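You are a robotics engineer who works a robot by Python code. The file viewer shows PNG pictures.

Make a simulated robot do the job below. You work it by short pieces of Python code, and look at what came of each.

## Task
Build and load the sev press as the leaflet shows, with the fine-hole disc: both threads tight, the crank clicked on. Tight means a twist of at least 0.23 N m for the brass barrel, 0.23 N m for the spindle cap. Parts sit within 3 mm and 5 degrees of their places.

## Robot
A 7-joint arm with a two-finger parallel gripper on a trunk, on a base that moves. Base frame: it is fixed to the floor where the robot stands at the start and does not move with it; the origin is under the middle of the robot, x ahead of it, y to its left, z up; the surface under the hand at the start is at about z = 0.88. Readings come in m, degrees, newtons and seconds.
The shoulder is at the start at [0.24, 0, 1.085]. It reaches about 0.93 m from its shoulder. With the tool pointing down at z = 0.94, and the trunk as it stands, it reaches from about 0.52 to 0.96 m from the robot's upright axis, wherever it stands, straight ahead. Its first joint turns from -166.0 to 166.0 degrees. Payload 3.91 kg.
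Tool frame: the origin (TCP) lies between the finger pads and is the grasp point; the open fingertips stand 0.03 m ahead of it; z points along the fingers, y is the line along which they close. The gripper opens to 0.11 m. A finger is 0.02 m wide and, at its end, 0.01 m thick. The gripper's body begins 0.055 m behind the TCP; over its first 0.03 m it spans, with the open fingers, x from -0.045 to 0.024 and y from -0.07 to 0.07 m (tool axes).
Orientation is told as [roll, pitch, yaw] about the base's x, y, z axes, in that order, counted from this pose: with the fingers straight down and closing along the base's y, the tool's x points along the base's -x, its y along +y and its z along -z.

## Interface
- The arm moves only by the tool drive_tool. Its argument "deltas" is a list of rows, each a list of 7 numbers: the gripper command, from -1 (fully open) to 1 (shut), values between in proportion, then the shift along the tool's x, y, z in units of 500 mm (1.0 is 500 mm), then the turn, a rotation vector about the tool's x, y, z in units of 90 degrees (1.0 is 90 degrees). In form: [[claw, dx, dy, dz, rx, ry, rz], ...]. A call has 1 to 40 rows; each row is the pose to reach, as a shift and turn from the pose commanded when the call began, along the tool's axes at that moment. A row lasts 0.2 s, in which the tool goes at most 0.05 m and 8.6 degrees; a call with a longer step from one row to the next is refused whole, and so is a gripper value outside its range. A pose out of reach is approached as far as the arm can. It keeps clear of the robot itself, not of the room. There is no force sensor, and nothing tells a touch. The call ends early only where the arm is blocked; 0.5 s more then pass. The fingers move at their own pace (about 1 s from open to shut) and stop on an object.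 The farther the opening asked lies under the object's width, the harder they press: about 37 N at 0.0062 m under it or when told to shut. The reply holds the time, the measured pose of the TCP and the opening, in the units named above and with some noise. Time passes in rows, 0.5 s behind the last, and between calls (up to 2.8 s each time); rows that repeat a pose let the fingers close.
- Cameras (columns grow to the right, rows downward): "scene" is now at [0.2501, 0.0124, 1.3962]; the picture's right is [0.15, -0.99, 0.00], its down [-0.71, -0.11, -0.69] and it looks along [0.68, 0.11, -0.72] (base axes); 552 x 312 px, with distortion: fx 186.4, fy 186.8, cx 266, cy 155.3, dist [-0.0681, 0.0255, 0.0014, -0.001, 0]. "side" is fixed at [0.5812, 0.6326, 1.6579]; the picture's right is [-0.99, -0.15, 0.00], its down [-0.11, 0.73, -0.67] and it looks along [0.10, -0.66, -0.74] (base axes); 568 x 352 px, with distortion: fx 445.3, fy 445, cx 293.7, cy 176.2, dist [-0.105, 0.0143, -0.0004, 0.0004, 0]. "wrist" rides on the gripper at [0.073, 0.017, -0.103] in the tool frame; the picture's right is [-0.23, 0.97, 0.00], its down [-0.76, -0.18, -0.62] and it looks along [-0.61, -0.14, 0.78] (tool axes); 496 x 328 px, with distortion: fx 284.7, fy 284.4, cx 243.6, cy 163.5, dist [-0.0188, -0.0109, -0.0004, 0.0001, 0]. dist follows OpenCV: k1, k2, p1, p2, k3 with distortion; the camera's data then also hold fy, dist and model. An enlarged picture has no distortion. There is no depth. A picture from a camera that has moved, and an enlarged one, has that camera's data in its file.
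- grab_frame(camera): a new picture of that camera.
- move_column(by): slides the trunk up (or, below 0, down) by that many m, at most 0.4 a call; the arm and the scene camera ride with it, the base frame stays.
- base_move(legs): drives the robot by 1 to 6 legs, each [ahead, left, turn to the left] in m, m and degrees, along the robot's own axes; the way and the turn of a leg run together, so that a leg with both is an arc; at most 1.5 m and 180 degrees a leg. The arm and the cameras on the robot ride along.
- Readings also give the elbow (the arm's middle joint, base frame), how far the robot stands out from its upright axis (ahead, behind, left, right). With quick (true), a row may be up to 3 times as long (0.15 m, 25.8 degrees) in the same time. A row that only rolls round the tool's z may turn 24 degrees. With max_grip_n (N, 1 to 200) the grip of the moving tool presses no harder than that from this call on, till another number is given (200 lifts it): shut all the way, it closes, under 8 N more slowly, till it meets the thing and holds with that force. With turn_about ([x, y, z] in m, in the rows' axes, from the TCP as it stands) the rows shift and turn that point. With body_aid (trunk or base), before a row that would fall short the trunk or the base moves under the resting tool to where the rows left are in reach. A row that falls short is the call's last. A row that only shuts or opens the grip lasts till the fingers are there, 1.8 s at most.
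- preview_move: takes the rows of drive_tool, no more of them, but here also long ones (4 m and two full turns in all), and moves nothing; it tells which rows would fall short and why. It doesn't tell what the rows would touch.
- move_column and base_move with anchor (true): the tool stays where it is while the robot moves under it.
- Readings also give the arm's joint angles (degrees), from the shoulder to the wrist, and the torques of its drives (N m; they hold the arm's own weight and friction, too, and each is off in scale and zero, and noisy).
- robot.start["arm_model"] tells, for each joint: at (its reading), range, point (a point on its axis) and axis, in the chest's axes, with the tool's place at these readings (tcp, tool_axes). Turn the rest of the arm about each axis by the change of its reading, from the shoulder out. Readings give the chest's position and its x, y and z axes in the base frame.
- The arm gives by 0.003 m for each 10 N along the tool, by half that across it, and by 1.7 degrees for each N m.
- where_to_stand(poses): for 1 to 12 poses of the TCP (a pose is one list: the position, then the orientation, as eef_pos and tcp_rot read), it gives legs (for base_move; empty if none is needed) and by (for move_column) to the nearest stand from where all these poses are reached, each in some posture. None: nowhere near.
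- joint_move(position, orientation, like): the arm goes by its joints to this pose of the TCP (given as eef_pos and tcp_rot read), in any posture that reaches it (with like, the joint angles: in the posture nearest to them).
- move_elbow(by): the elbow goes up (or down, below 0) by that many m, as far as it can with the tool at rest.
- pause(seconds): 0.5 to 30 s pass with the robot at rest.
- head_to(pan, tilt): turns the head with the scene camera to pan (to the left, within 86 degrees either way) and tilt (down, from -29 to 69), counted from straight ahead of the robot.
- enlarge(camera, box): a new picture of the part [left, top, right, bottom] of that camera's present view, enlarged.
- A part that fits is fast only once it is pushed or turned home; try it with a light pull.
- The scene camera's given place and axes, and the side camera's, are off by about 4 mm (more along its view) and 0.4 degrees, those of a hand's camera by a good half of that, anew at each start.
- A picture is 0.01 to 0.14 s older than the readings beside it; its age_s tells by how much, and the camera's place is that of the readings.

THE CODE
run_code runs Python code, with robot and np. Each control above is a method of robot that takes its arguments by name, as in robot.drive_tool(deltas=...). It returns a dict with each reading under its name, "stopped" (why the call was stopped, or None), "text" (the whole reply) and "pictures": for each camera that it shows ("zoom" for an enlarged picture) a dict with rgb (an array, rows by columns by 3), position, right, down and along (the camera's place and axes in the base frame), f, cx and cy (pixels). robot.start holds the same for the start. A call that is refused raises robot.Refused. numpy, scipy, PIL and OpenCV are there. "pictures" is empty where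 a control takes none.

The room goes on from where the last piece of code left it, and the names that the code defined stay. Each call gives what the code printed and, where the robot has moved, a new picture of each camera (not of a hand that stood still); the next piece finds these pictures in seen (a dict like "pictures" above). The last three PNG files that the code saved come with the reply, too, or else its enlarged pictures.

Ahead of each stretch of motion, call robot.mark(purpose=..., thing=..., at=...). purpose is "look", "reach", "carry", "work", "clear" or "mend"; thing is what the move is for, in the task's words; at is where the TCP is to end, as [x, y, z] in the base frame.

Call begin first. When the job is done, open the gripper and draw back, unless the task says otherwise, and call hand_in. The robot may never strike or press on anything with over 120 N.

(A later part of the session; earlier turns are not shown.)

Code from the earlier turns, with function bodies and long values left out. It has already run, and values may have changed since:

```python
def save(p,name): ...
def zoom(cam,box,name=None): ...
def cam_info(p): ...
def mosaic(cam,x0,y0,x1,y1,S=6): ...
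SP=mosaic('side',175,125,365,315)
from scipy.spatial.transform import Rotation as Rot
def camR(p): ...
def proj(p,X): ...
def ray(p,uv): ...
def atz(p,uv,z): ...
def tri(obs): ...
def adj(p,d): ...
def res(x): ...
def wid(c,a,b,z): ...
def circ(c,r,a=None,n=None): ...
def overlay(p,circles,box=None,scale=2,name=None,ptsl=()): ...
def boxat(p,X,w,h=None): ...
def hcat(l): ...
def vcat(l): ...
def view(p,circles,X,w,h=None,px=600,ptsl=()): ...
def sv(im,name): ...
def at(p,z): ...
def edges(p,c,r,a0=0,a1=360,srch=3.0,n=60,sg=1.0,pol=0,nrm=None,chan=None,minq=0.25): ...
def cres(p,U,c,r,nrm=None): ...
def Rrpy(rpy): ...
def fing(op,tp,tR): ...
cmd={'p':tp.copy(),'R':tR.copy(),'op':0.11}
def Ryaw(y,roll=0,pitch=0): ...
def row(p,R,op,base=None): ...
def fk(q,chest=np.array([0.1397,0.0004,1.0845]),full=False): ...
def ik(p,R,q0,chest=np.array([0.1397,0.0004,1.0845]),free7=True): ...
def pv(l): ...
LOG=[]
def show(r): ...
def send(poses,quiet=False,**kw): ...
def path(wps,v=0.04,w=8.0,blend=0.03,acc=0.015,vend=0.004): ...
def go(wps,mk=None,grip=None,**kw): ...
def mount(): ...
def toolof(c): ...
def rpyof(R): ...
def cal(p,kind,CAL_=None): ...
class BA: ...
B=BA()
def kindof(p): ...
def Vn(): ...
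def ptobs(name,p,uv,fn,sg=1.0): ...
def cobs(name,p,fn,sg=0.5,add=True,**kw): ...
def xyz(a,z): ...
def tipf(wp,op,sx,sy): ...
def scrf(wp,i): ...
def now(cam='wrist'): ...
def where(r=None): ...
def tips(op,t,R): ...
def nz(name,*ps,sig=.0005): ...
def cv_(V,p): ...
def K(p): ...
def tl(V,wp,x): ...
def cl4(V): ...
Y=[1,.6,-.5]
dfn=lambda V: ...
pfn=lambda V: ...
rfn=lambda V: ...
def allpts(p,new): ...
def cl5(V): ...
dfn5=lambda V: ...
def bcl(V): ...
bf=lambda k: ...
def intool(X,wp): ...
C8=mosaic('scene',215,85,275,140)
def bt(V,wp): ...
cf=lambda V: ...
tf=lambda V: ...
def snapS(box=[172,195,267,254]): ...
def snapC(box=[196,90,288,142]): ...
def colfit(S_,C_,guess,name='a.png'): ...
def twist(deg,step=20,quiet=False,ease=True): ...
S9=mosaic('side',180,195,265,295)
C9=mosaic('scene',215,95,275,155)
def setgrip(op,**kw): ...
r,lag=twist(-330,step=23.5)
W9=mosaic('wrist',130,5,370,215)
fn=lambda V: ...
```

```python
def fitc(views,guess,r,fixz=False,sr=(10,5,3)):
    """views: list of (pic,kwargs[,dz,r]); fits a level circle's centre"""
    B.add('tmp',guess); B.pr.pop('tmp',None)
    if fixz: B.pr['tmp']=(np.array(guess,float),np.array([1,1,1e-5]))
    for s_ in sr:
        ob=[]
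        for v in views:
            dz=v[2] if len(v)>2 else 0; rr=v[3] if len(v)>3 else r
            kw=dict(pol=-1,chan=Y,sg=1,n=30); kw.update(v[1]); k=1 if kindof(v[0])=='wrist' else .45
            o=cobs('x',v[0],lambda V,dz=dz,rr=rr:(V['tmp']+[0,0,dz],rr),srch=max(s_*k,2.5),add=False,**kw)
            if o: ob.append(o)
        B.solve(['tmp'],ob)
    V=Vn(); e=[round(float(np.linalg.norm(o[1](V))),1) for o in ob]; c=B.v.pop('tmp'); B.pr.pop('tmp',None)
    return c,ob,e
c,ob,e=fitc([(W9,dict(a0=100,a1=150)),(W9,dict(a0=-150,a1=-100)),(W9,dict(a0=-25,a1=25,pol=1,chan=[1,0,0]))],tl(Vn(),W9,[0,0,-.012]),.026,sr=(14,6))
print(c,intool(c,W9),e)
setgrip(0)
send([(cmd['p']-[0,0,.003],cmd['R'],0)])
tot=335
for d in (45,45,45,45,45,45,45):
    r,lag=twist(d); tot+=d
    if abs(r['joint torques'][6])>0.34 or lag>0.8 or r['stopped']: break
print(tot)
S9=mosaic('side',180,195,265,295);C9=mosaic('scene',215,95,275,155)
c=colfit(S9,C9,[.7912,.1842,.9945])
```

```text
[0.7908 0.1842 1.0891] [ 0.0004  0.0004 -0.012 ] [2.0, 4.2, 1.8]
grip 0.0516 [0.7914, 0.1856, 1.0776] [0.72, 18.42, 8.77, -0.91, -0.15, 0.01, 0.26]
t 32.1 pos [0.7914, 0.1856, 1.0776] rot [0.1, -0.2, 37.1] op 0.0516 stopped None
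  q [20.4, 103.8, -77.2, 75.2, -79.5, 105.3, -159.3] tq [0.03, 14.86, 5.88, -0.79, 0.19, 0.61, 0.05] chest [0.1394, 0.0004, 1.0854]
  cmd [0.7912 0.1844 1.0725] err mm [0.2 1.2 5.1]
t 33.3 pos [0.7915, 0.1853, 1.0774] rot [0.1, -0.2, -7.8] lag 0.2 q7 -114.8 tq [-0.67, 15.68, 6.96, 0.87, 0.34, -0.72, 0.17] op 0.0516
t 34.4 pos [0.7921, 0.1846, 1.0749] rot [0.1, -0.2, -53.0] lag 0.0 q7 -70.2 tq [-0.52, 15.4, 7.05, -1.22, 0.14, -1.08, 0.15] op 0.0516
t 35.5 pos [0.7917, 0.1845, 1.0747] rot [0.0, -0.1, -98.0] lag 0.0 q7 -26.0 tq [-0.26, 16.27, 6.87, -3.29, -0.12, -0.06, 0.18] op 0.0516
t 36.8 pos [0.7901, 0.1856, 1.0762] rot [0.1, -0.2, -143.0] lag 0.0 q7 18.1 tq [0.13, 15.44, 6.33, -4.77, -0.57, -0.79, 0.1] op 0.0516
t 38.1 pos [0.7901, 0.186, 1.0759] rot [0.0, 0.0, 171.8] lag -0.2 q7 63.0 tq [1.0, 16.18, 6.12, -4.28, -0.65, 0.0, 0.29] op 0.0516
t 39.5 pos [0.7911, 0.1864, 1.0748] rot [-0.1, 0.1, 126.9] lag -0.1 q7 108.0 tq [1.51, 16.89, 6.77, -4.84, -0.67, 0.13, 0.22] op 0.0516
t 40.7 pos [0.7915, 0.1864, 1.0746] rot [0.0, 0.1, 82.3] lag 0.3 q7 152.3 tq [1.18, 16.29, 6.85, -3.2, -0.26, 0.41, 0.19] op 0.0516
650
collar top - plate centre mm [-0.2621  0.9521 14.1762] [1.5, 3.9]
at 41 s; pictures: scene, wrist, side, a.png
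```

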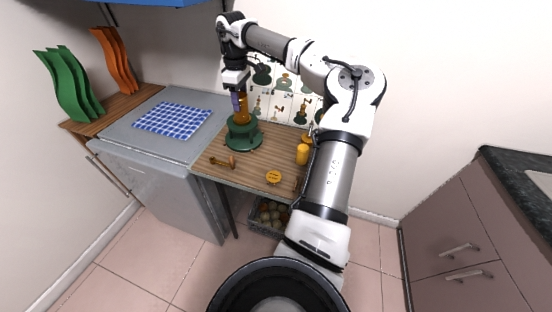

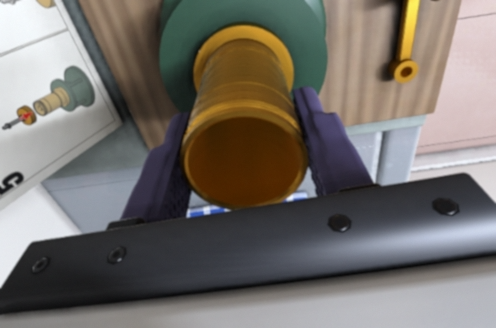

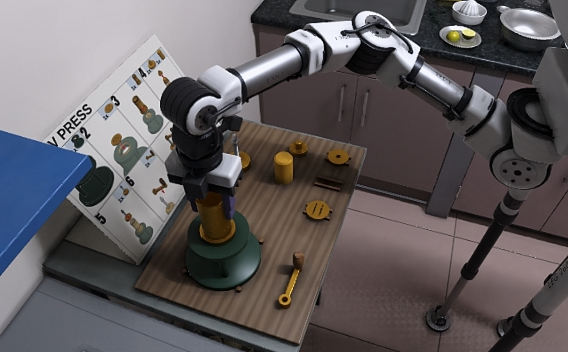

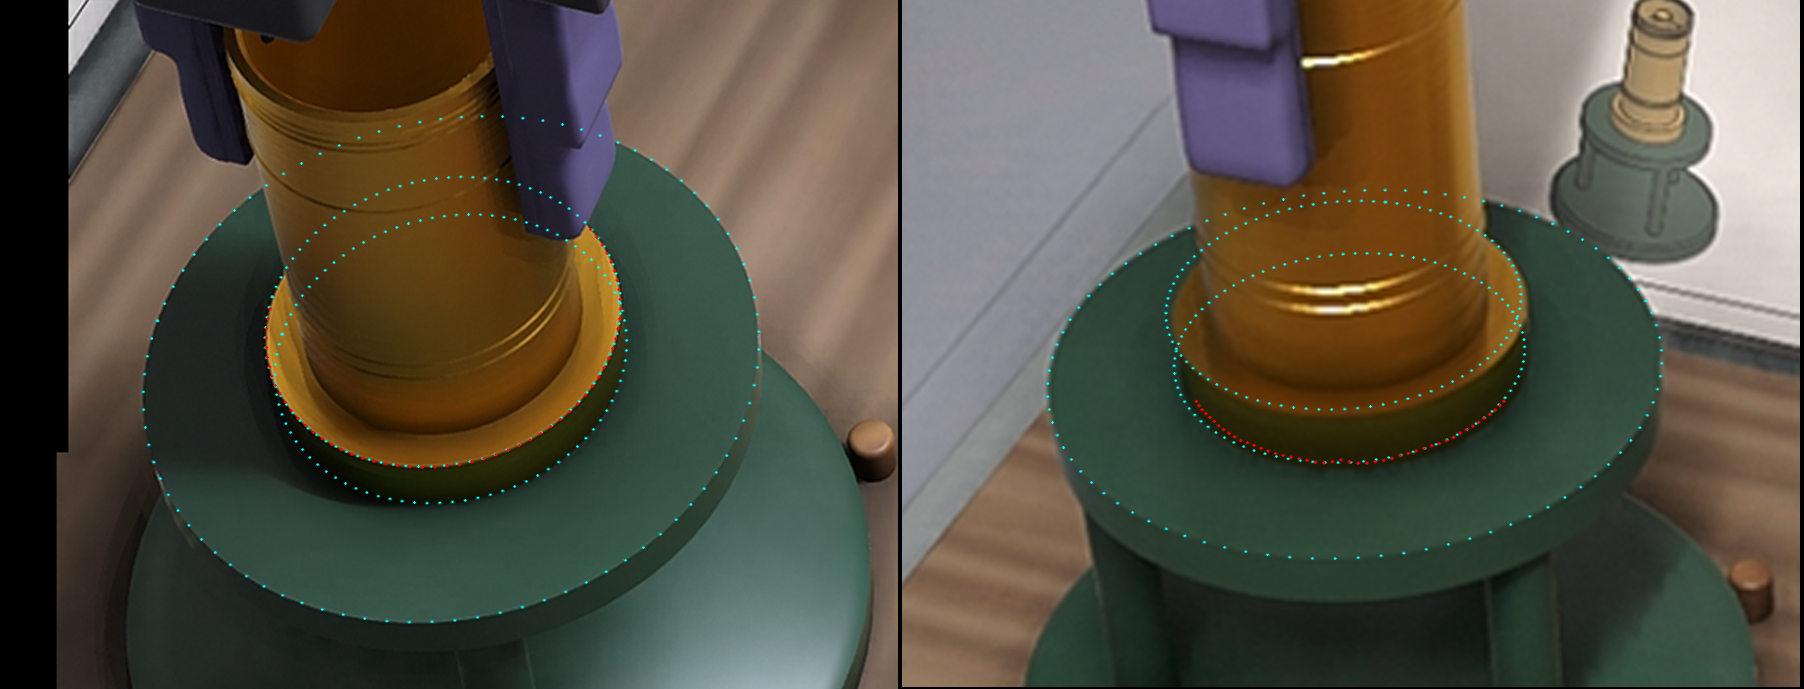

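```python
def colz(S_,z0,r=.033,dxy=(0,.00028),arc=(-110,90)):
    B.add('tmp',[z0]); fn=lambda V:(xyz(V['stand']+dxy,V['tmp']),r)
    for s_ in (6,3):
        o=cobs('s',S_,fn,srch=s_,pol=-1,chan=Y,a0=arc[0],a1=arc[1],sg=.6,add=False); B.solve(['tmp'],[o])
    e=np.linalg.norm(o[1](Vn())); z=B.v.pop('tmp')[0]; print('height over plate mm %.2f'%((z-B.v['plate'][0])*1000),'z',round(z,4),'res',round(e,1)); return z
colz(S9,.9945)
sv(hcat([overlay(C9,[],[100,100,420,400],3),overlay(C8,[],[100,160,420,460],3)]),'a.png')
```

```text
height over plate mm 12.95 z 0.9941 res 0.6
at 41 s; pictures: a.png
```

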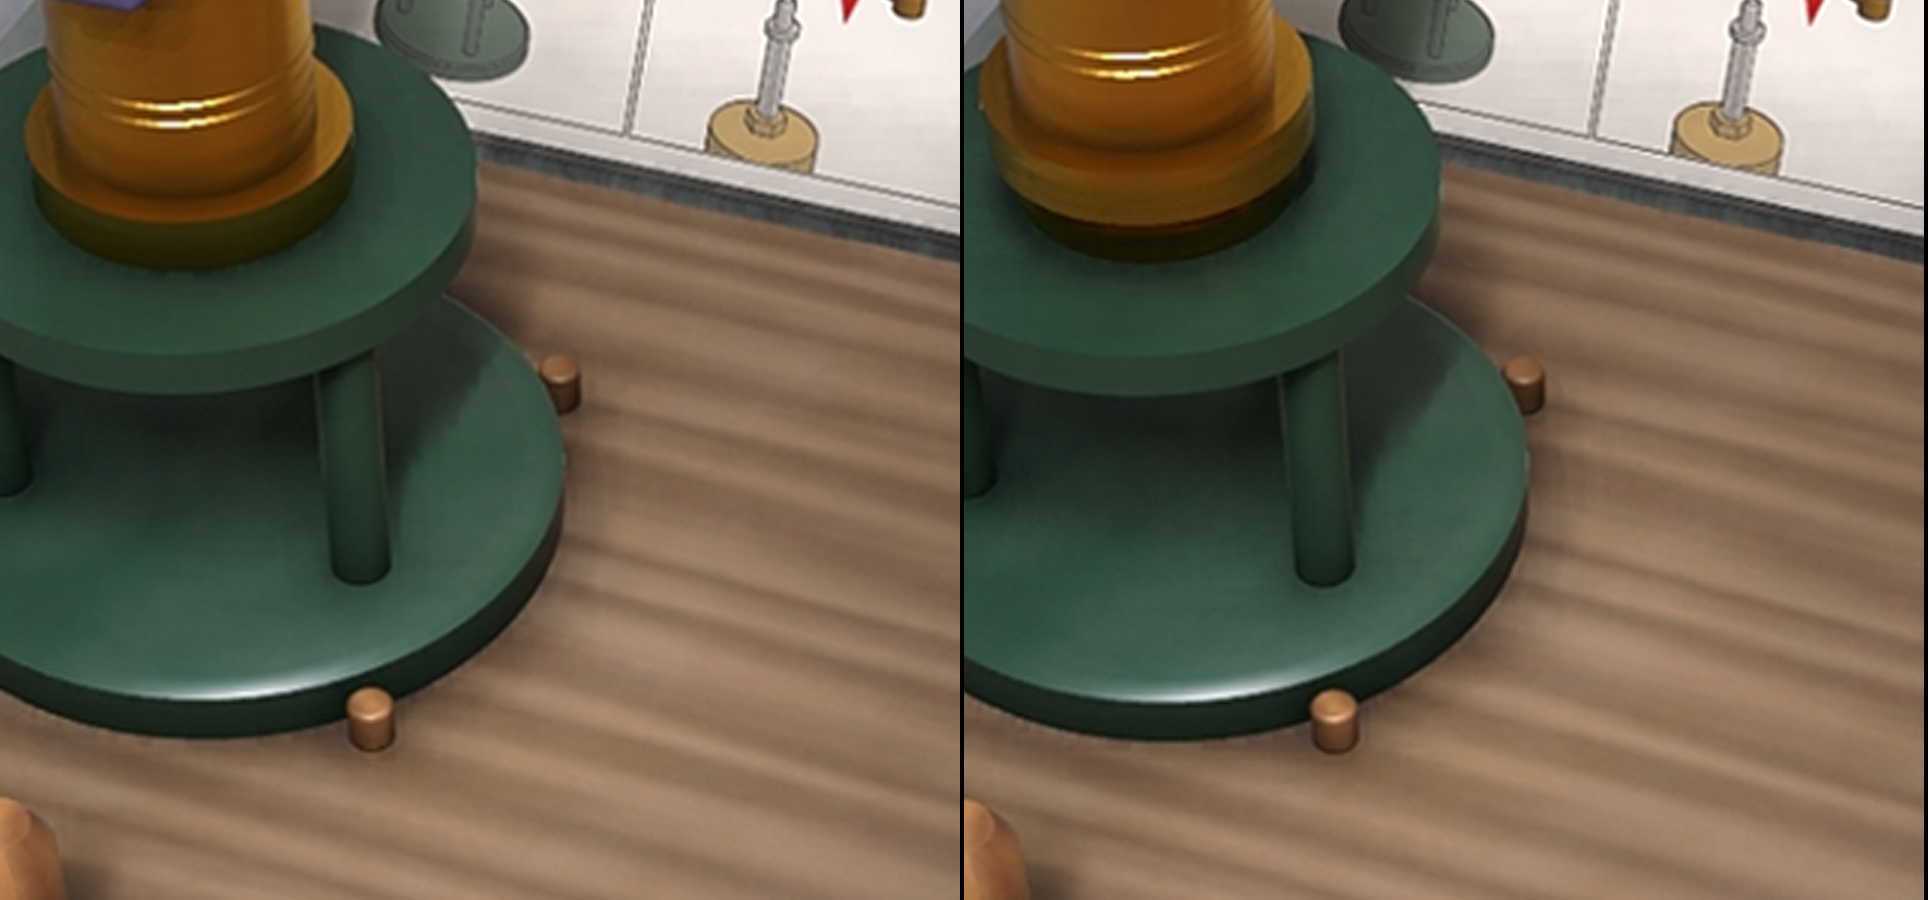

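```python
robot.mark(purpose='work',thing='brass barrel',at=list(cmd['p']))
setgrip(.066)
r,lag=twist(-250,step=23.5)
setgrip(0)
send([(cmd['p']-[0,0,.003],cmd['R'],0)])
for d in (45,30,30,30,30,30,30):
    r,lag=twist(d); tot+=d
    S9=zoom('side',[172,195,267,254]); colz(S9,.9938)
    if abs(r['joint torques'][6])>0.36 or lag>0.8 or r['stopped']: break
print(tot)
C10=mosaic('scene',215,95,275,155)
sv(hcat([overlay(C10,[],[0,100,420,400],2.3),overlay(C9,[],[0,100,420,400],2.3)]),'a.png')
```

```text
grip 0.0658 [0.7911, 0.1839, 1.0744] [0.33, 17.17, 8.39, -3.09, 0.06, 0.04, 0.09]
t 44.2 pos [0.7913, 0.1846, 1.0731] rot [0.1, -0.2, -27.6] lag 0.4 q7 -94.8 tq [0.39, 17.26, 8.81, -1.33, 0.01, 0.06, 0.19] op 0.0658
grip 0.0517 [0.7912, 0.1844, 1.0731] [-0.05, 18.03, 8.23, -1.22, 0.01, -0.08, 0.18]
t 45.6 pos [0.7912, 0.1844, 1.0731] rot [0.0, -0.1, -27.8] op 0.0517 stopped None
  q [20.8, 105.9, -80.3, 75.3, -76.8, 103.1, -94.8] tq [-0.1, 15.59, 6.48, -0.58, -0.24, -0.28, 0.19] chest [0.1393, -0.0006, 1.0847]
  cmd [0.7912 0.1844 1.0695] err mm [0.  0.  3.6]
t 46.8 pos [0.7913, 0.1845, 1.0729] rot [0.0, -0.1, -72.8] lag 0.2 q7 -50.3 tq [0.04, 15.5, 6.51, -1.41, 0.25, 0.14, 0.26] op 0.0517
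height over plate mm 12.64 z 0.9938 res 1.0
t 47.6 pos [0.7907, 0.1838, 1.0741] rot [0.0, -0.1, -101.7] lag 1.3 q7 -22.0 tq [0.13, 15.41, 6.35, -2.92, -0.06, 0.03, 0.9] op 0.0516
height over plate mm 12.67 z 0.9938 res 1.7
725
at 48 s; pictures: scene, wrist, side, a.png
```

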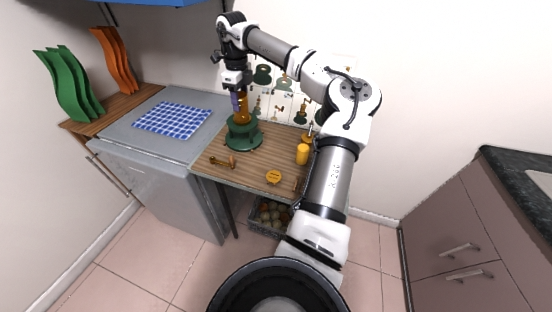

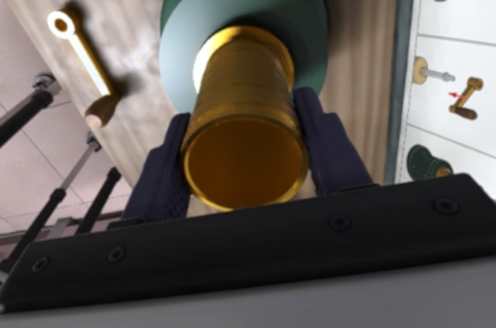

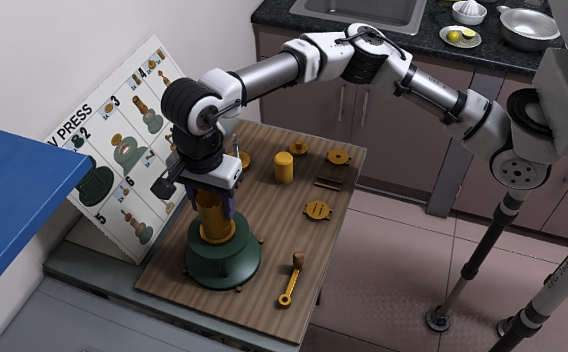

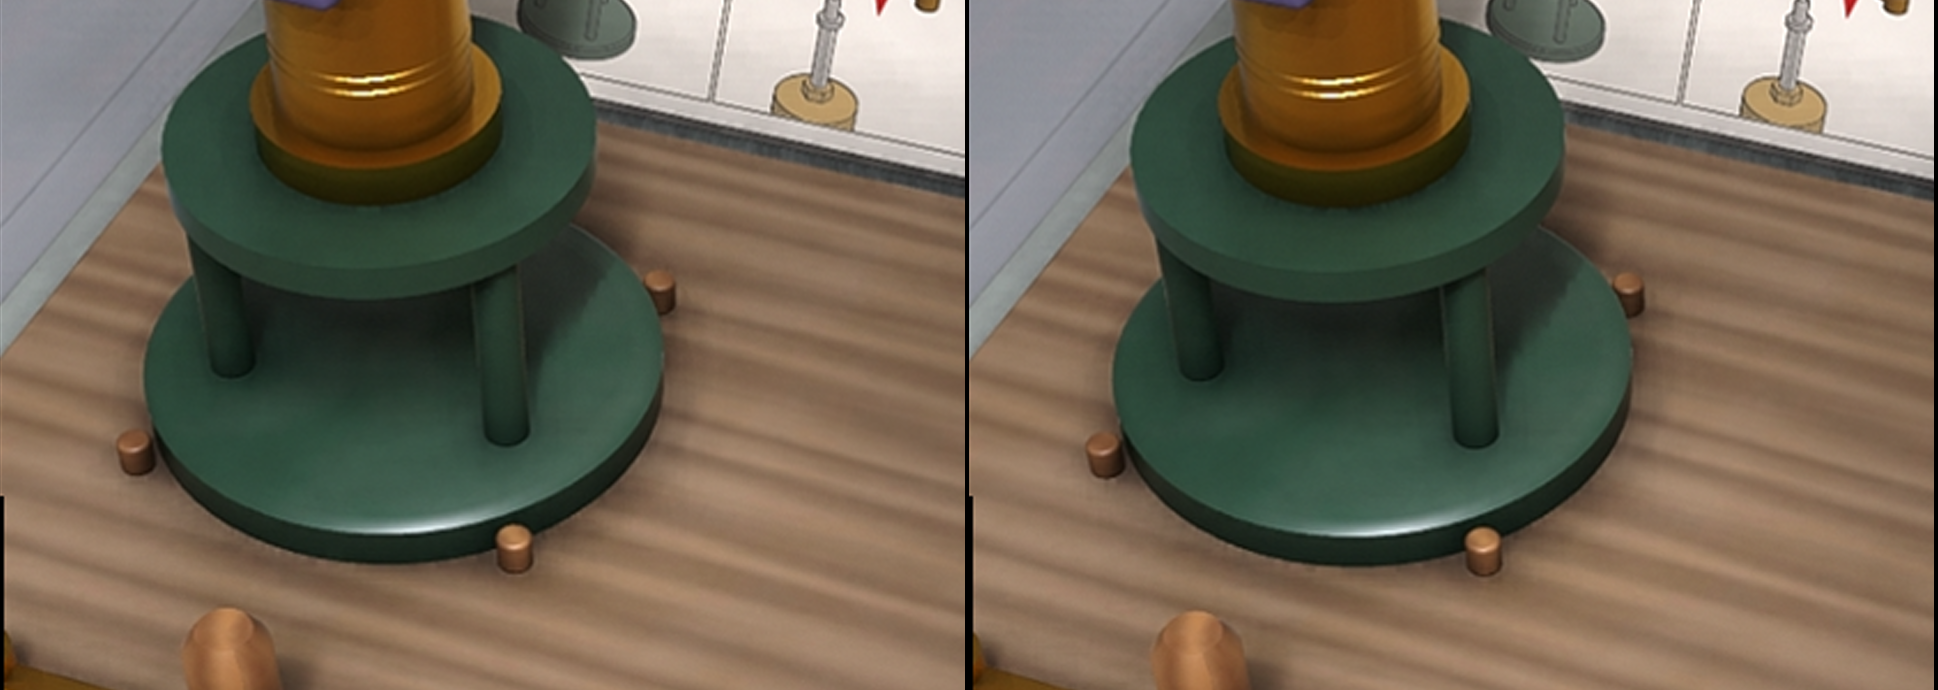

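```python
print(B.v['dough'],B.v['dotop'])
robot.mark(purpose='clear',thing='brass barrel',at=[.7912,.1844,1.13])
setgrip(.068)
y0=rpyof(cmd['R'])[2]
dx_,dy_=B.v['dough']
r=go([([.7912,.1844,1.135],[0,0,y0+8],.068),([.745,.07,1.12],[0,0,-65],.066),([dx_,dy_,1.03],[0,0,-35],.064),([dx_,dy_,.9805],[0,0,-35],.064)],('reach','dough'),blend=.03,v=.042)
t,R=where()
W10=mosaic('wrist',130,5,370,215); V=Vn()
cl=[(xyz(V['dough'],V['dotop'][0]),.0205),(xyz(V['dough'],V['dotop'][0]+.0035),.017)]
overlay(K(W10),cl,None,.7,'a.png')
```

```text
[ 0.7055 -0.0433] [0.9591 0.0205]
grip 0.0678 [0.7922, 0.1845, 1.0682] [0.16, 17.72, 8.46, -2.2, 0.11, -0.12, 0.18]
t 51.8 pos [0.7047, -0.0414, 0.9805] rot [0.3, 0.2, -34.8] op 0.0646 stopped None
  q [60.8, 99.7, -82.1, 108.7, -78.0, 93.9, -96.1] tq [0.42, 14.53, 9.02, -1.04, 0.03, -0.09, 0.24] chest [0.1409, -0.0001, 1.0863]
  cmd [ 0.7055 -0.0433  0.9805] err mm [-0.8026  1.9315  0.    ]
tool [ 0.7049 -0.0422  0.98  ] [  0.22   0.2  -34.89] err mm [-0.6218  1.1648 -0.5263]
at 52 s; pictures: scene, wrist, side, a.png
```

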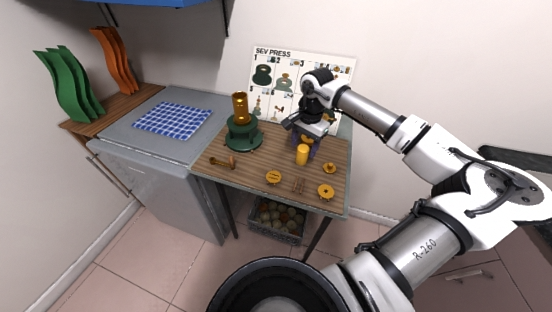

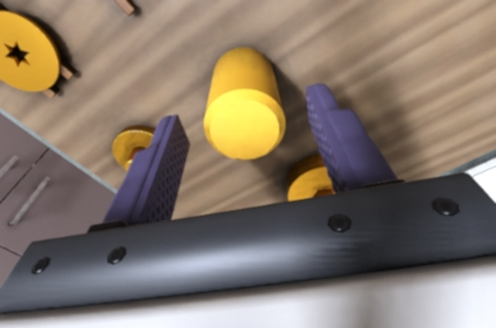

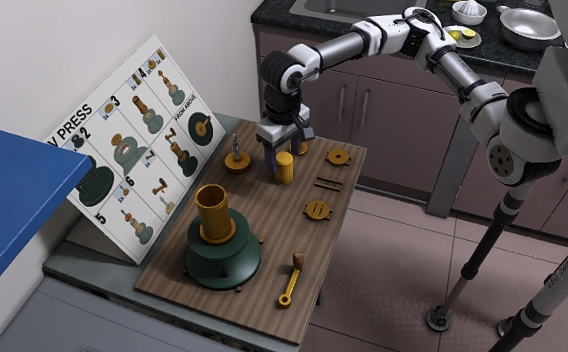

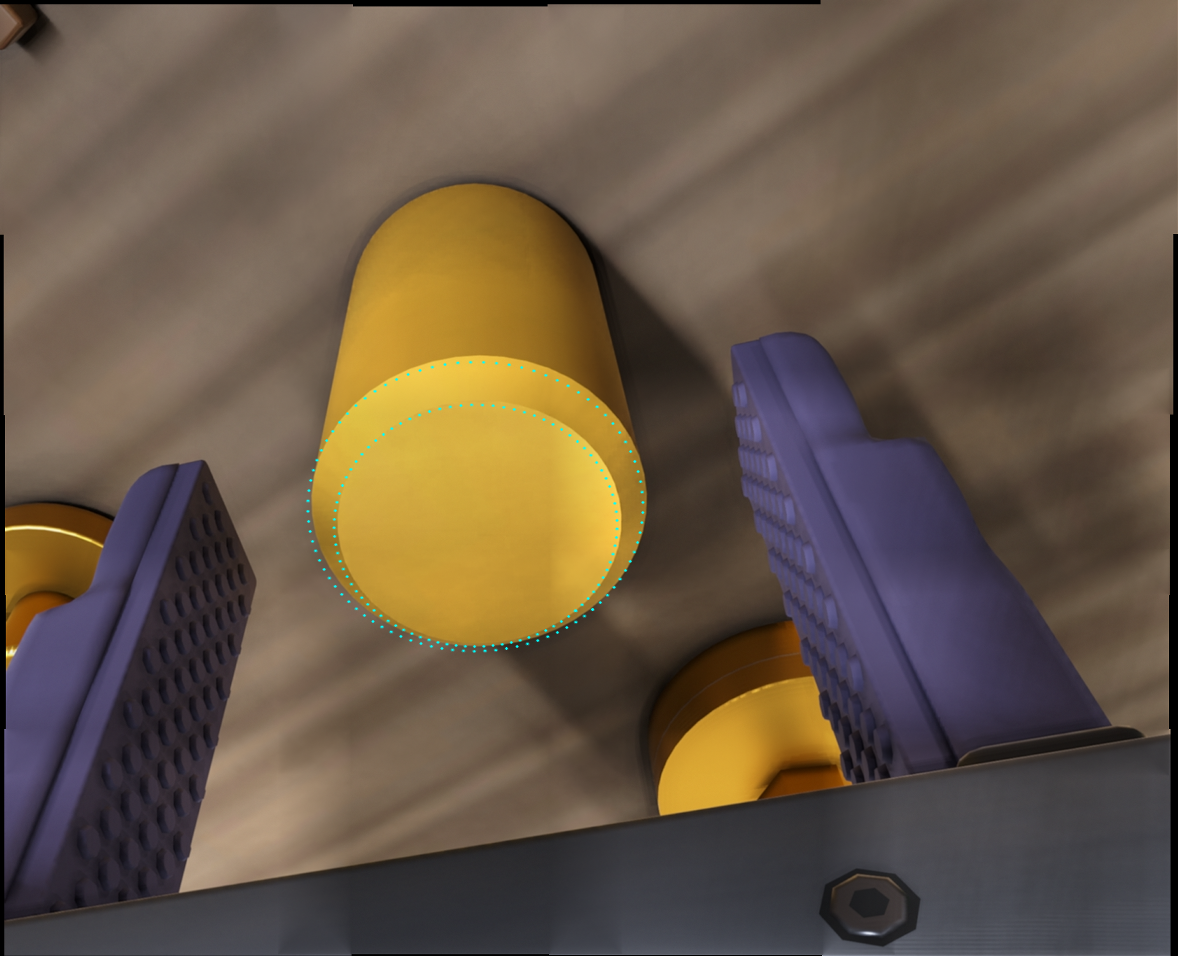

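```python
robot.mark(purpose='reach',thing='dough',at=list(cmd['p']))
setgrip(.02,max_grip_n=14)
r=go([([dx_,dy_,1.07],[0,0,-33],.02),([.75,.075,1.198],[0,0,-22],.02),([.7910,.1844,1.198],[0,0,-15],.02),([.7910,.1844,1.183],[0,0,-15],.02)],('carry','dough'),blend=.04,v=.04,acc=.012,vend=.002)
t,R=where()
W11=mosaic('wrist',130,5,370,215); S11=mosaic('side',170,130,250,230); C11=mosaic('scene',215,60,275,125)
V=Vn(); zr=1.0868
cl=[(tl(V,W11,[0,0,.0214]),.0205),(tl(V,W11,[0,0,.086]),.0205),(xyz(V['stand'],zr),.026)]
sv(hcat([view(K(p_),cl,xyz(B.v['stand'],1.115),.05,.065,px=660) for p_ in(W11,S11,C11)]),'a.png')
```

```text
grip 0.0403 [0.7046, -0.0414, 0.9805] [-0.01, 14.57, 9.05, -1.08, 0.07, -0.05, 0.13]
t 58.4 pos [0.7928, 0.1868, 1.1831] rot [-0.2, 0.1, -14.8] op 0.0403 stopped None
  q [15.3, 116.0, -79.6, 60.5, -71.1, 111.1, -114.0] tq [0.11, 18.42, 7.02, -2.67, 0.03, 0.12, 0.08] chest [0.141, -0.0, 1.0862]
  cmd [0.791  0.1844 1.183 ] err mm [1.8 2.4 0.1]
tool [0.7923 0.1863 1.183 ] [ -0.21   0.13 -14.88] err mm [ 1.311   1.8792 -0.0088]
at 58 s; pictures: scene, wrist, side, a.png
```

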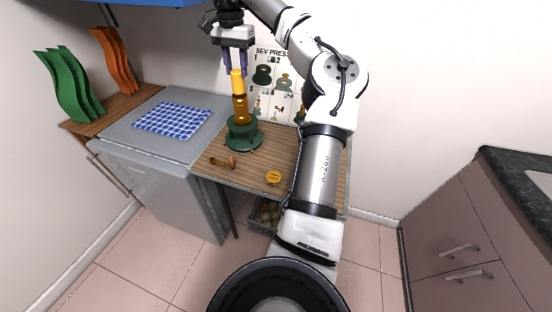

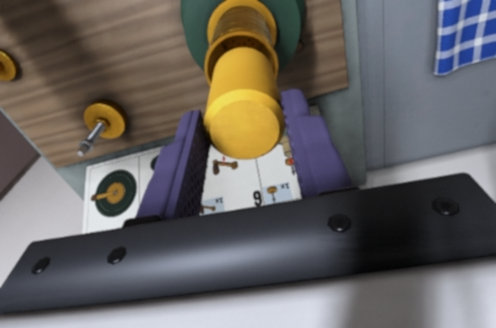

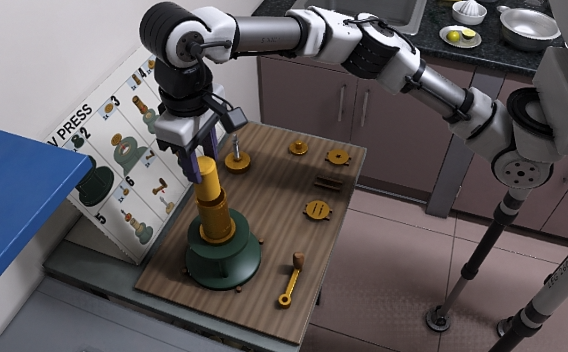

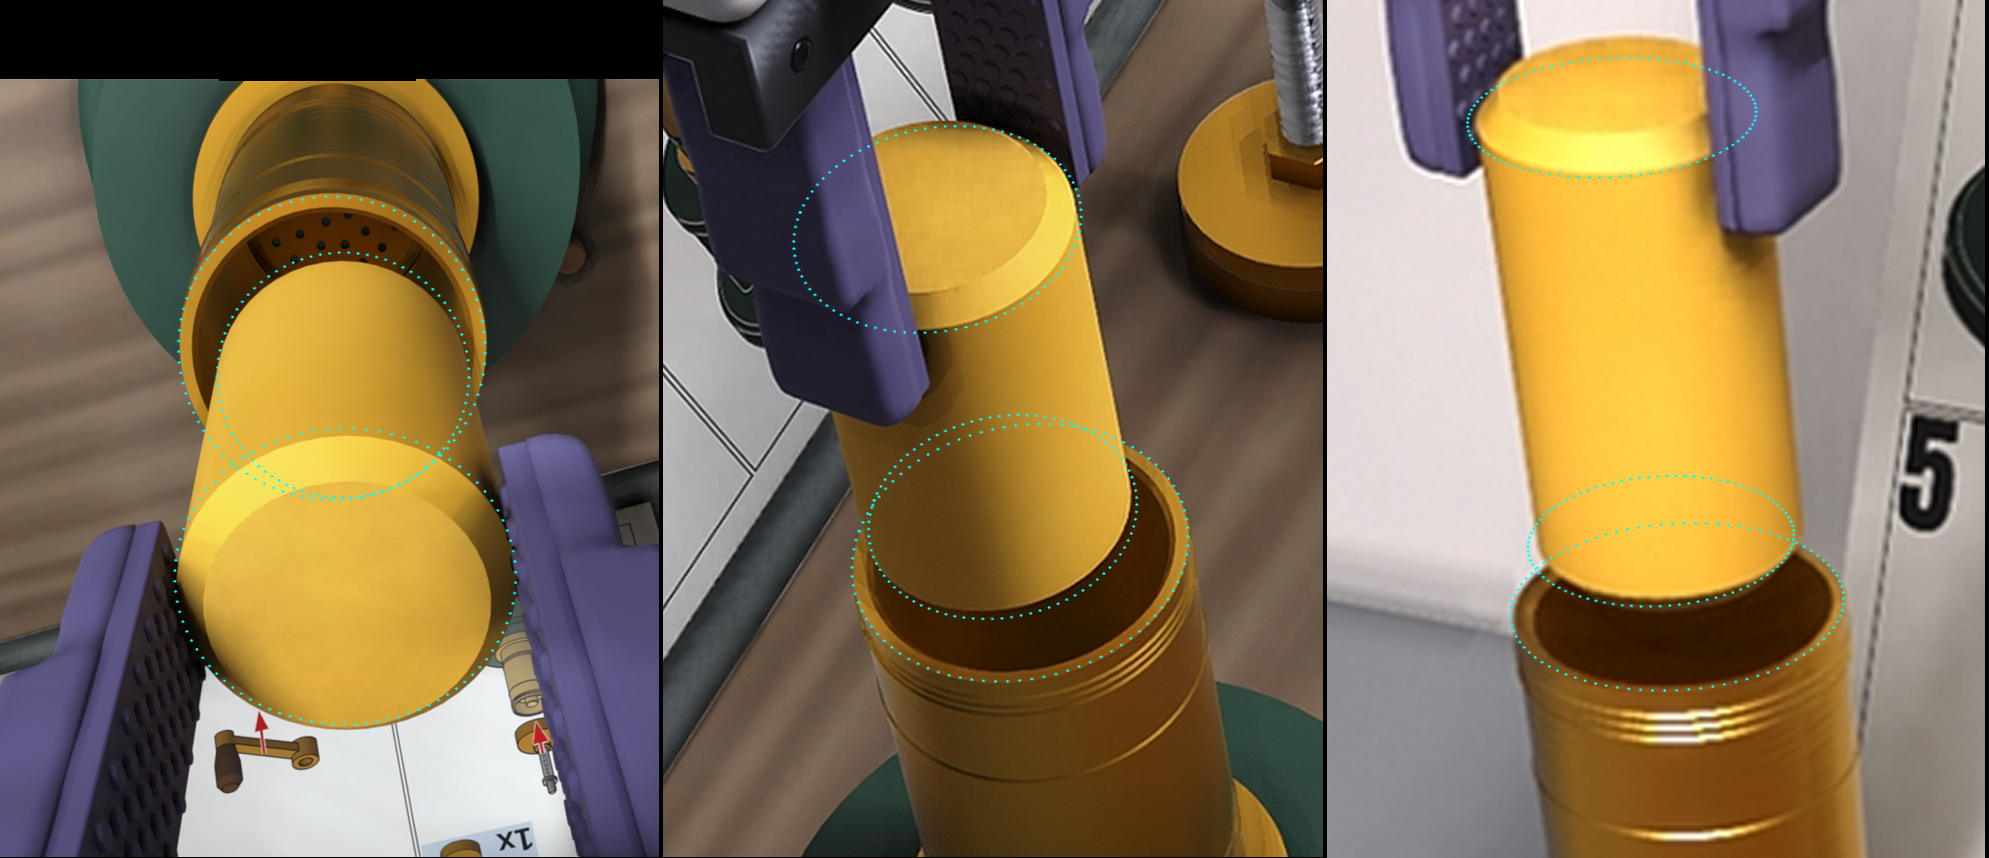

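```python
r=go([([.7902,.1841,1.178],[0,0,-15],.02),([.7902,.1841,1.1190],[0,0,-15],.02)],('carry','dough'),blend=.002,v=.014,acc=.004,vend=.0015)
t,R=where()
W12=mosaic('wrist',130,35,370,215); S12=mosaic('side',170,150,250,230); C12=mosaic('scene',215,60,275,125)
V=Vn()
cl=[(tl(V,W12,[-.0008,0,.0214]),.0205),(xyz(V['stand'],zr),.026)]
sv(hcat([view(K(p_),cl,xyz(B.v['stand'],1.09),.04,.04,px=660) for p_ in(W12,S12,C12)]),'a.png')
```

```text
t 60.5 pos [0.7915, 0.1834, 1.1206] rot [0.0, 0.3, -14.8] op 0.0403 stopped None
  q [19.7, 111.7, -81.7, 70.5, -71.5, 104.5, -110.4] tq [0.17, 17.43, 8.32, -2.51, 0.08, -0.02, 0.14] chest [0.1413, 0.0, 1.0858]
  cmd [0.7902 0.1841 1.119 ] err mm [ 1.3 -0.7  1.6]
tool [0.791  0.1832 1.1181] [ -0.08   0.19 -15.06] err mm [ 0.7527 -0.8651 -0.9264]
at 61 s; pictures: scene, wrist, side, a.png
```

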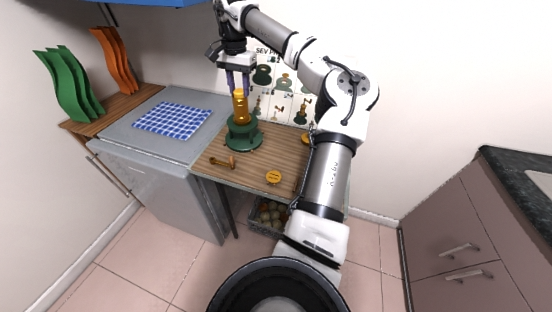

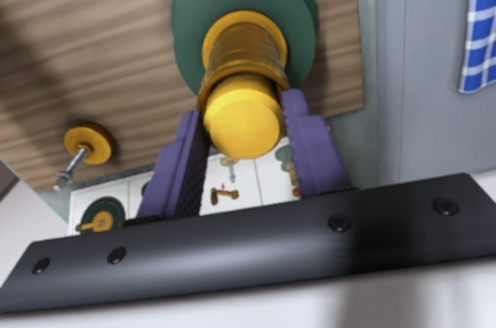

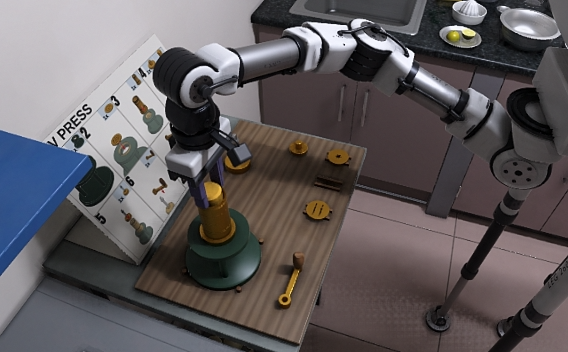

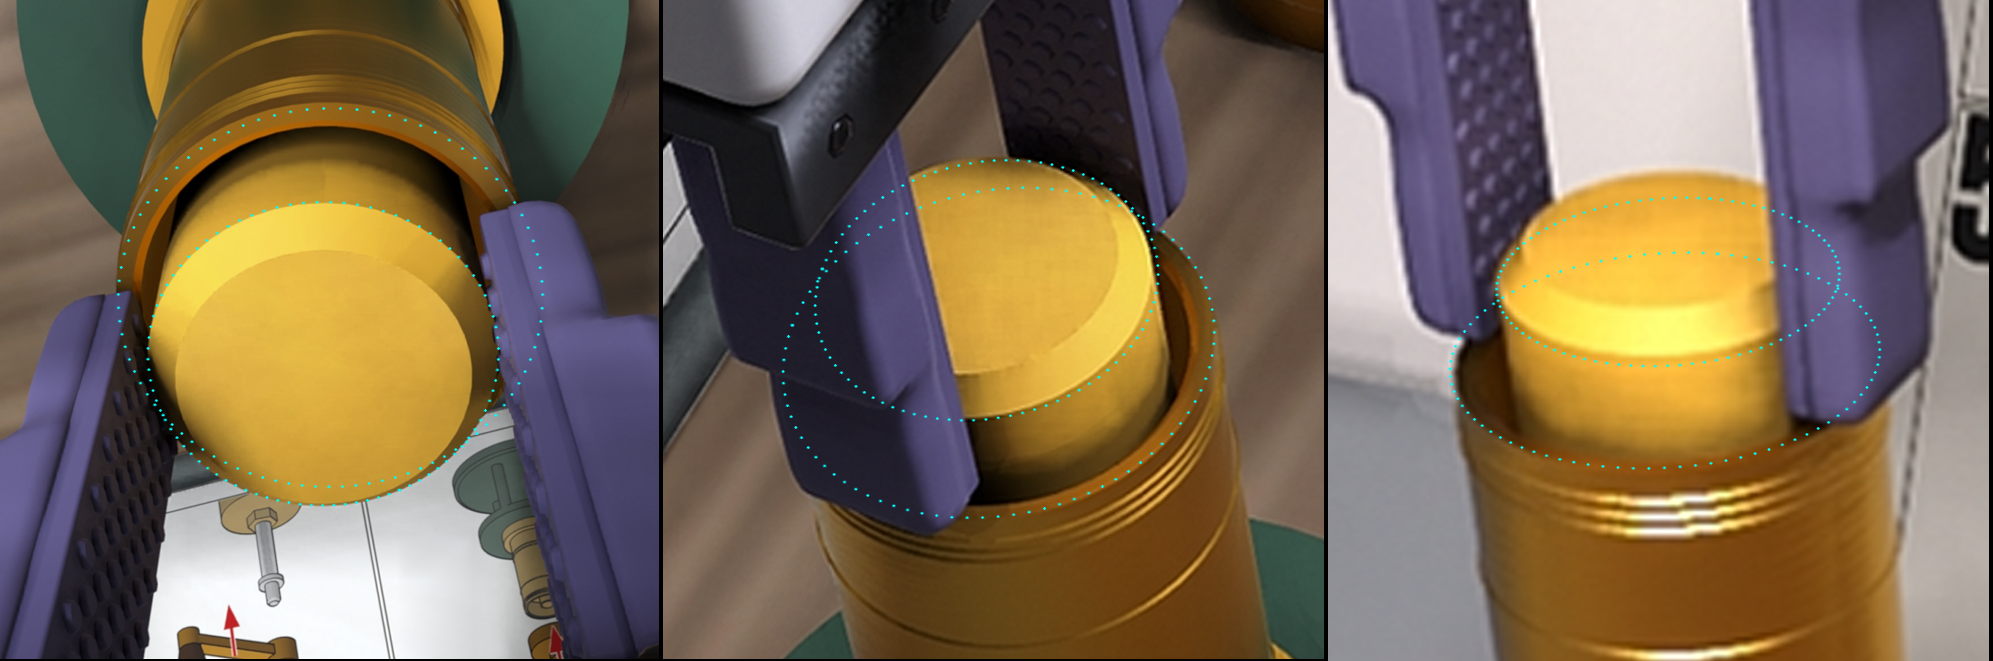

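```python
robot.mark(purpose='clear',thing='dough',at=list(cmd['p']))
setgrip(.048)
t,R=where()
W13=mosaic('wrist',150,35,350,190); S13=mosaic('side',170,160,250,230)
V=Vn()
cl=[(xyz(V['stand'],1.0525),.0205),(xyz(V['stand'],1.056),.017),(xyz(V['stand'],zr),.026)]
sv(hcat([view(K(p_),cl,xyz(B.v['stand'],1.08),.04,.04,px=800) for p_ in(W13,S13)]),'a.png')
```

```text
grip 0.0483 [0.7898, 0.1853, 1.1187] [0.11, 17.69, 7.9, -2.05, 0.07, 0.08, 0.17]
tool [0.7904 0.1846 1.119 ] [ -0.07   0.27 -14.86] err mm [ 0.2496  0.5242 -0.0248]
at 61 s; pictures: scene, wrist, side, a.png
```

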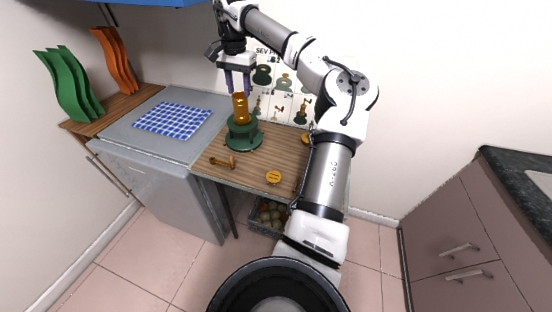

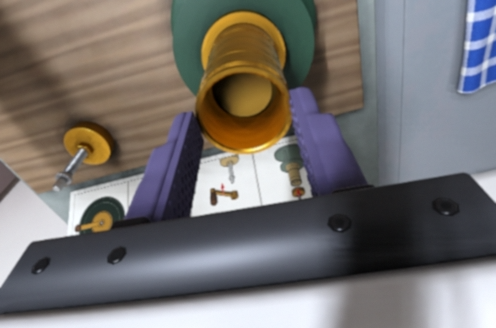

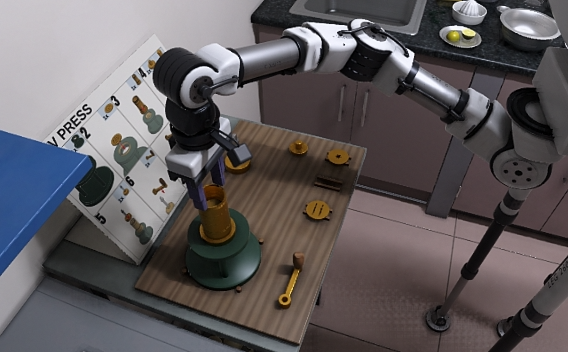

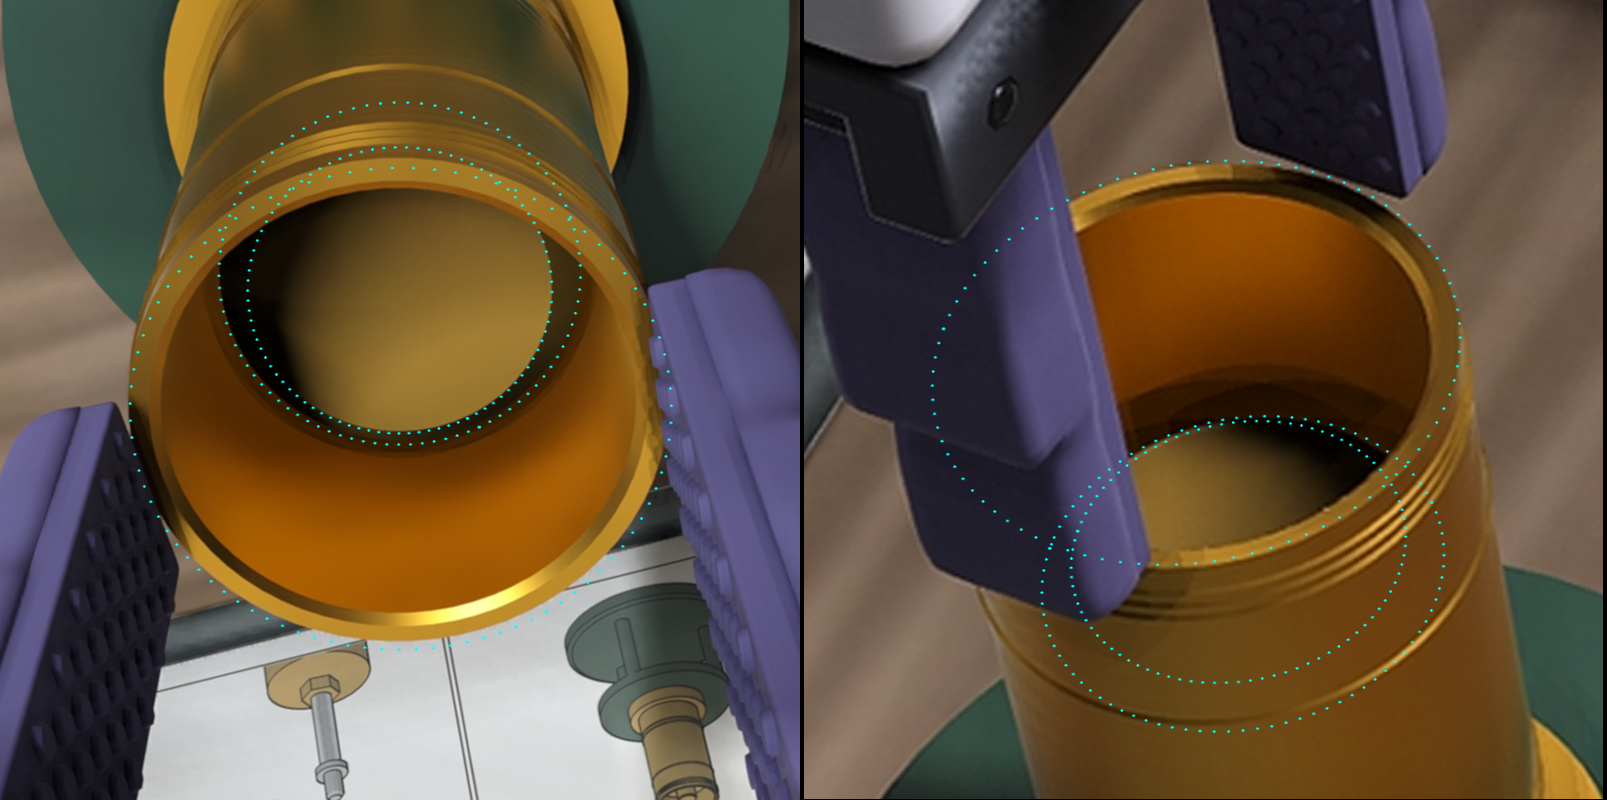

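```python
px_,py_=B.v['piston']
r=go([([.7902,.1841,1.138],[0,0,-15],.048),([.74,.03,1.11],[0,0,-10],.042),([px_,py_,1.0],[0,0,-5],.036),([px_,py_,.9395],[0,0,-5],.036)],('reach','piston'),blend=.035,v=.042,acc=.012,vend=.002)
t,R=where()
W14=mosaic('wrist',160,35,330,190); S14=zoom('side',[255,115,350,174]);C14=zoom('scene',[285,140,377,192]); V=Vn()
cl=[(xyz(V['piston'],V['pistop'][0]),.0222),(xyz(V['piston'],.9185),.0065),(xyz(V['piston'],V['pistop'][0]),.008)]
sv(hcat([view(K(p_),cl,xyz(B.v['piston'],.905),.035,.035,px=660) for p_ in(W14,S14,C14)]),'a.png')
```

```text
t 65.1 pos [0.6863, -0.1411, 0.9405] rot [-0.1, 0.0, -4.9] op 0.0361 stopped None
  q [72.7, 96.0, -85.4, 109.8, -82.9, 92.4, -137.7] tq [0.36, 13.95, 8.72, -0.72, 0.11, 0.02, 0.14] chest [0.1412, -0.0001, 1.0859]
  cmd [ 0.685  -0.1417  0.9395] err mm [1.3094 0.5806 1.    ]
tool [ 0.6861 -0.1419  0.9376] [-0.28  0.01 -4.94] err mm [ 1.1057 -0.2575 -1.94  ]
at 65 s; pictures: scene, wrist, side, a.png
```

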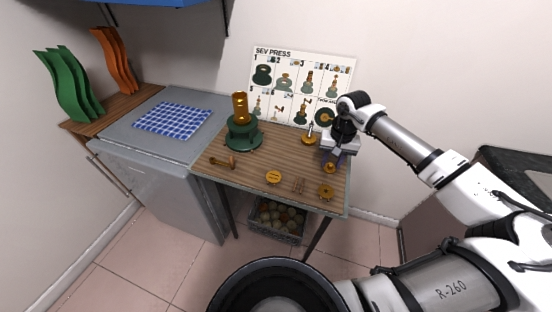

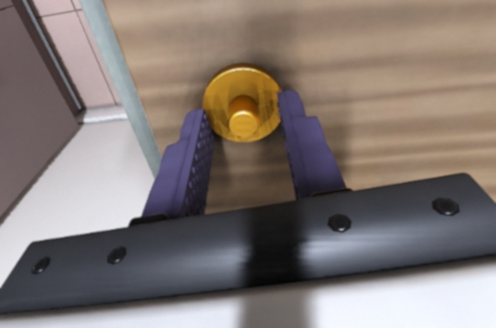

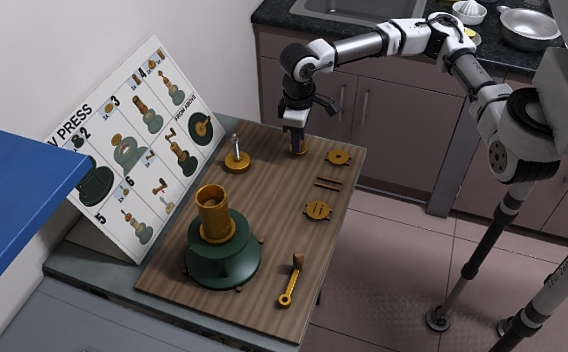

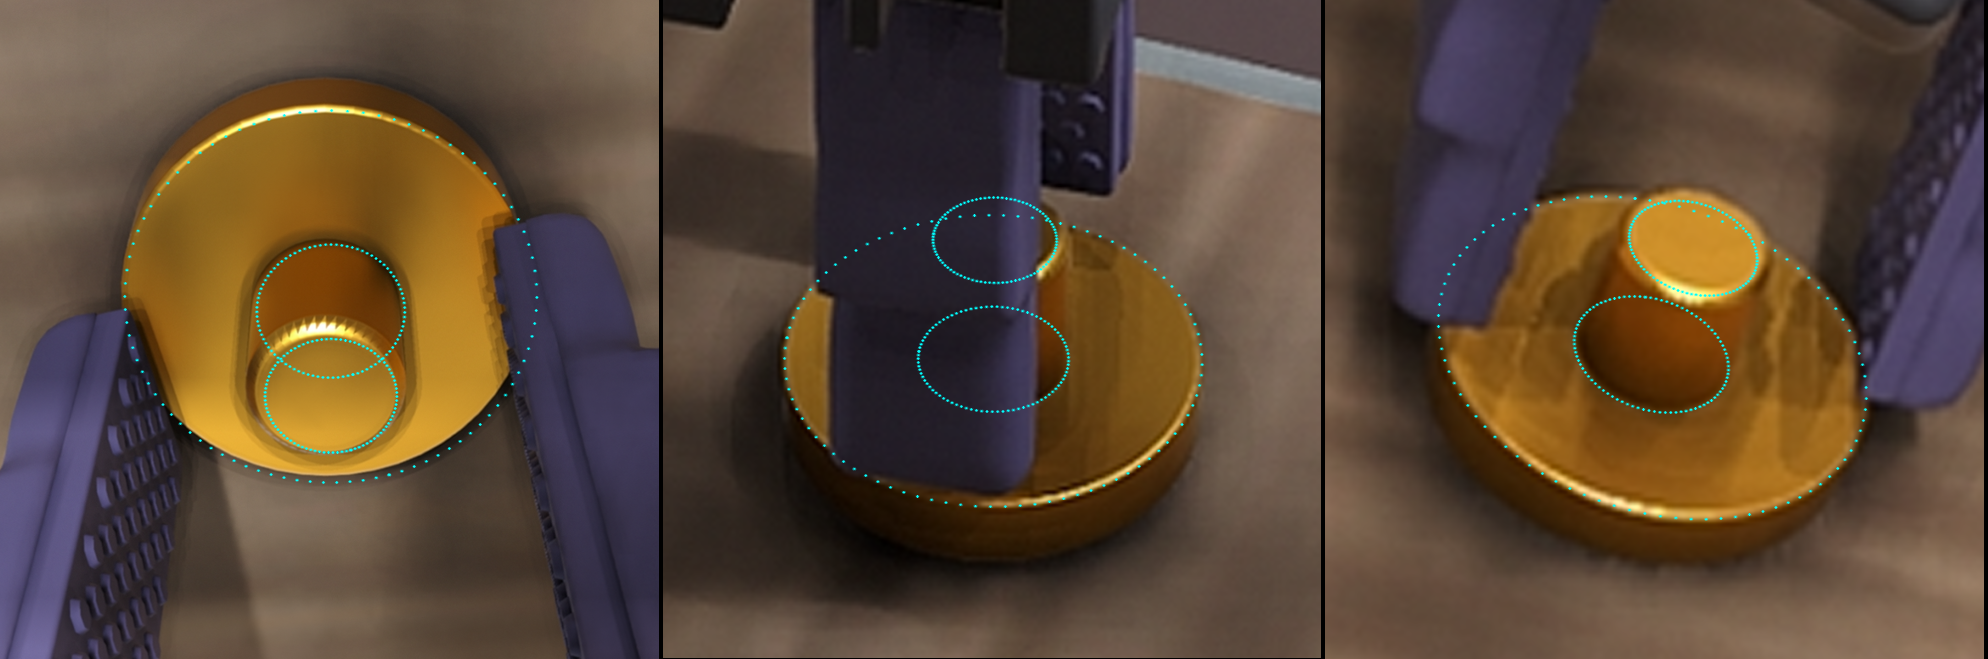

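```python
c,ob,e=fitc([(W14,dict(a0=125,a1=230)),(W14,dict(a0=-55,a1=55))],xyz(B.v['piston'],.9011),.0222,sr=(14,6,4))
print(c,intool(c,W14),e)
c2,ob2,e2=fitc([(W14,dict(a0=125,a1=230)),(W14,dict(a0=-55,a1=55))],tl(Vn(),W14,[0,0,.9392-.9011]),.0222,fixz=True,sr=(18,6,4))
print(c2,intool(c2,W14),e2)
# where was the table under the piston? bottom edge in the side camera
for dz in(-.008,-.009,-.010):
    o=cobs('x',SP,lambda V:(xyz(V['piston'],V['pistop'][0]+dz),.0222),srch=4,pol=-1,chan=Y,a0=-50,a1=50,add=False); print(dz,cres(K(SP),o[3],xyz(B.v['piston'],B.v['pistop'][0]+dz),.0222).mean())
```

```text
[ 0.685  -0.1422  0.8994] [ 0.0011 -0.0001  0.0382] [1.3, 2.1]
[ 0.6849 -0.1422  0.8995] [ 0.0011 -0.0001  0.0381] [1.0, 2.2]
-0.008 0.7920144149030742
-0.009 2.2852885762617654
-0.01 3.6215675219176586
at 65 s; pictures: none, as the robot has not moved
```

```python
robot.mark(purpose='reach',thing='piston',at=list(cmd['p']))
p=cmd['p']+[-.0003,0,0]
send([(p,cmd['R'],.036),(p,cmd['R'],0.0)],max_grip_n=18)
r=go([([p[0],p[1],1.03],[0,0,-5],0),([.742,.035,1.152],[0,0,-2],0),([.7905,.1842,1.152],[0,0,0],0),([.7905,.1842,1.139],[0,0,0],0)],('carry','piston'),blend=.04,v=.04,acc=.01,vend=.0015)
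t,R=where()
W15=mosaic('wrist',160,5,330,190); S15=mosaic('side',170,150,250,220); C15=mosaic('scene',215,60,275,110); V=Vn()
cl=[(tl(V,W15,[0,0,.0385]),.0222),(tl(V,W15,[0,0,.047]),.0222),(xyz(V['stand'],zr),.026)]
sv(hcat([view(K(p_),cl,xyz(B.v['stand'],1.095),.038,.04,px=660) for p_ in(W15,S15,C15)]),'a.png')
```

```text
t 66.8 pos [0.6864, -0.1409, 0.9375] rot [-0.1, 0.0, -4.9] op 0.0154 stopped None
  q [72.8, 95.9, -85.5, 109.8, -83.0, 92.3, -137.7] tq [0.19, 14.14, 8.99, -0.49, 0.02, -0.06, 0.14] chest [0.1412, -0.0001, 1.0859]
  cmd [ 0.6847 -0.1417  0.9395] err mm [ 1.7094  0.7806 -2.    ]
t 70.6 pos [0.7921, 0.1848, 1.1387] rot [-0.1, 0.2, -0.2] op 0.0154 stopped None
  q [18.9, 114.7, -83.1, 68.0, -68.9, 105.0, -126.4] tq [0.64, 18.14, 8.21, -2.83, 0.07, -0.03, 0.2] chest [0.1402, 0.0005, 1.085]
  cmd [0.7905 0.1842 1.139 ] err mm [ 1.6  0.6 -0.3]
tool [0.7907 0.1853 1.1389] [-0.04  0.17 -0.3 ] err mm [ 0.1767  1.0991 -0.1099]
at 71 s; pictures: scene, wrist, side, a.png
```

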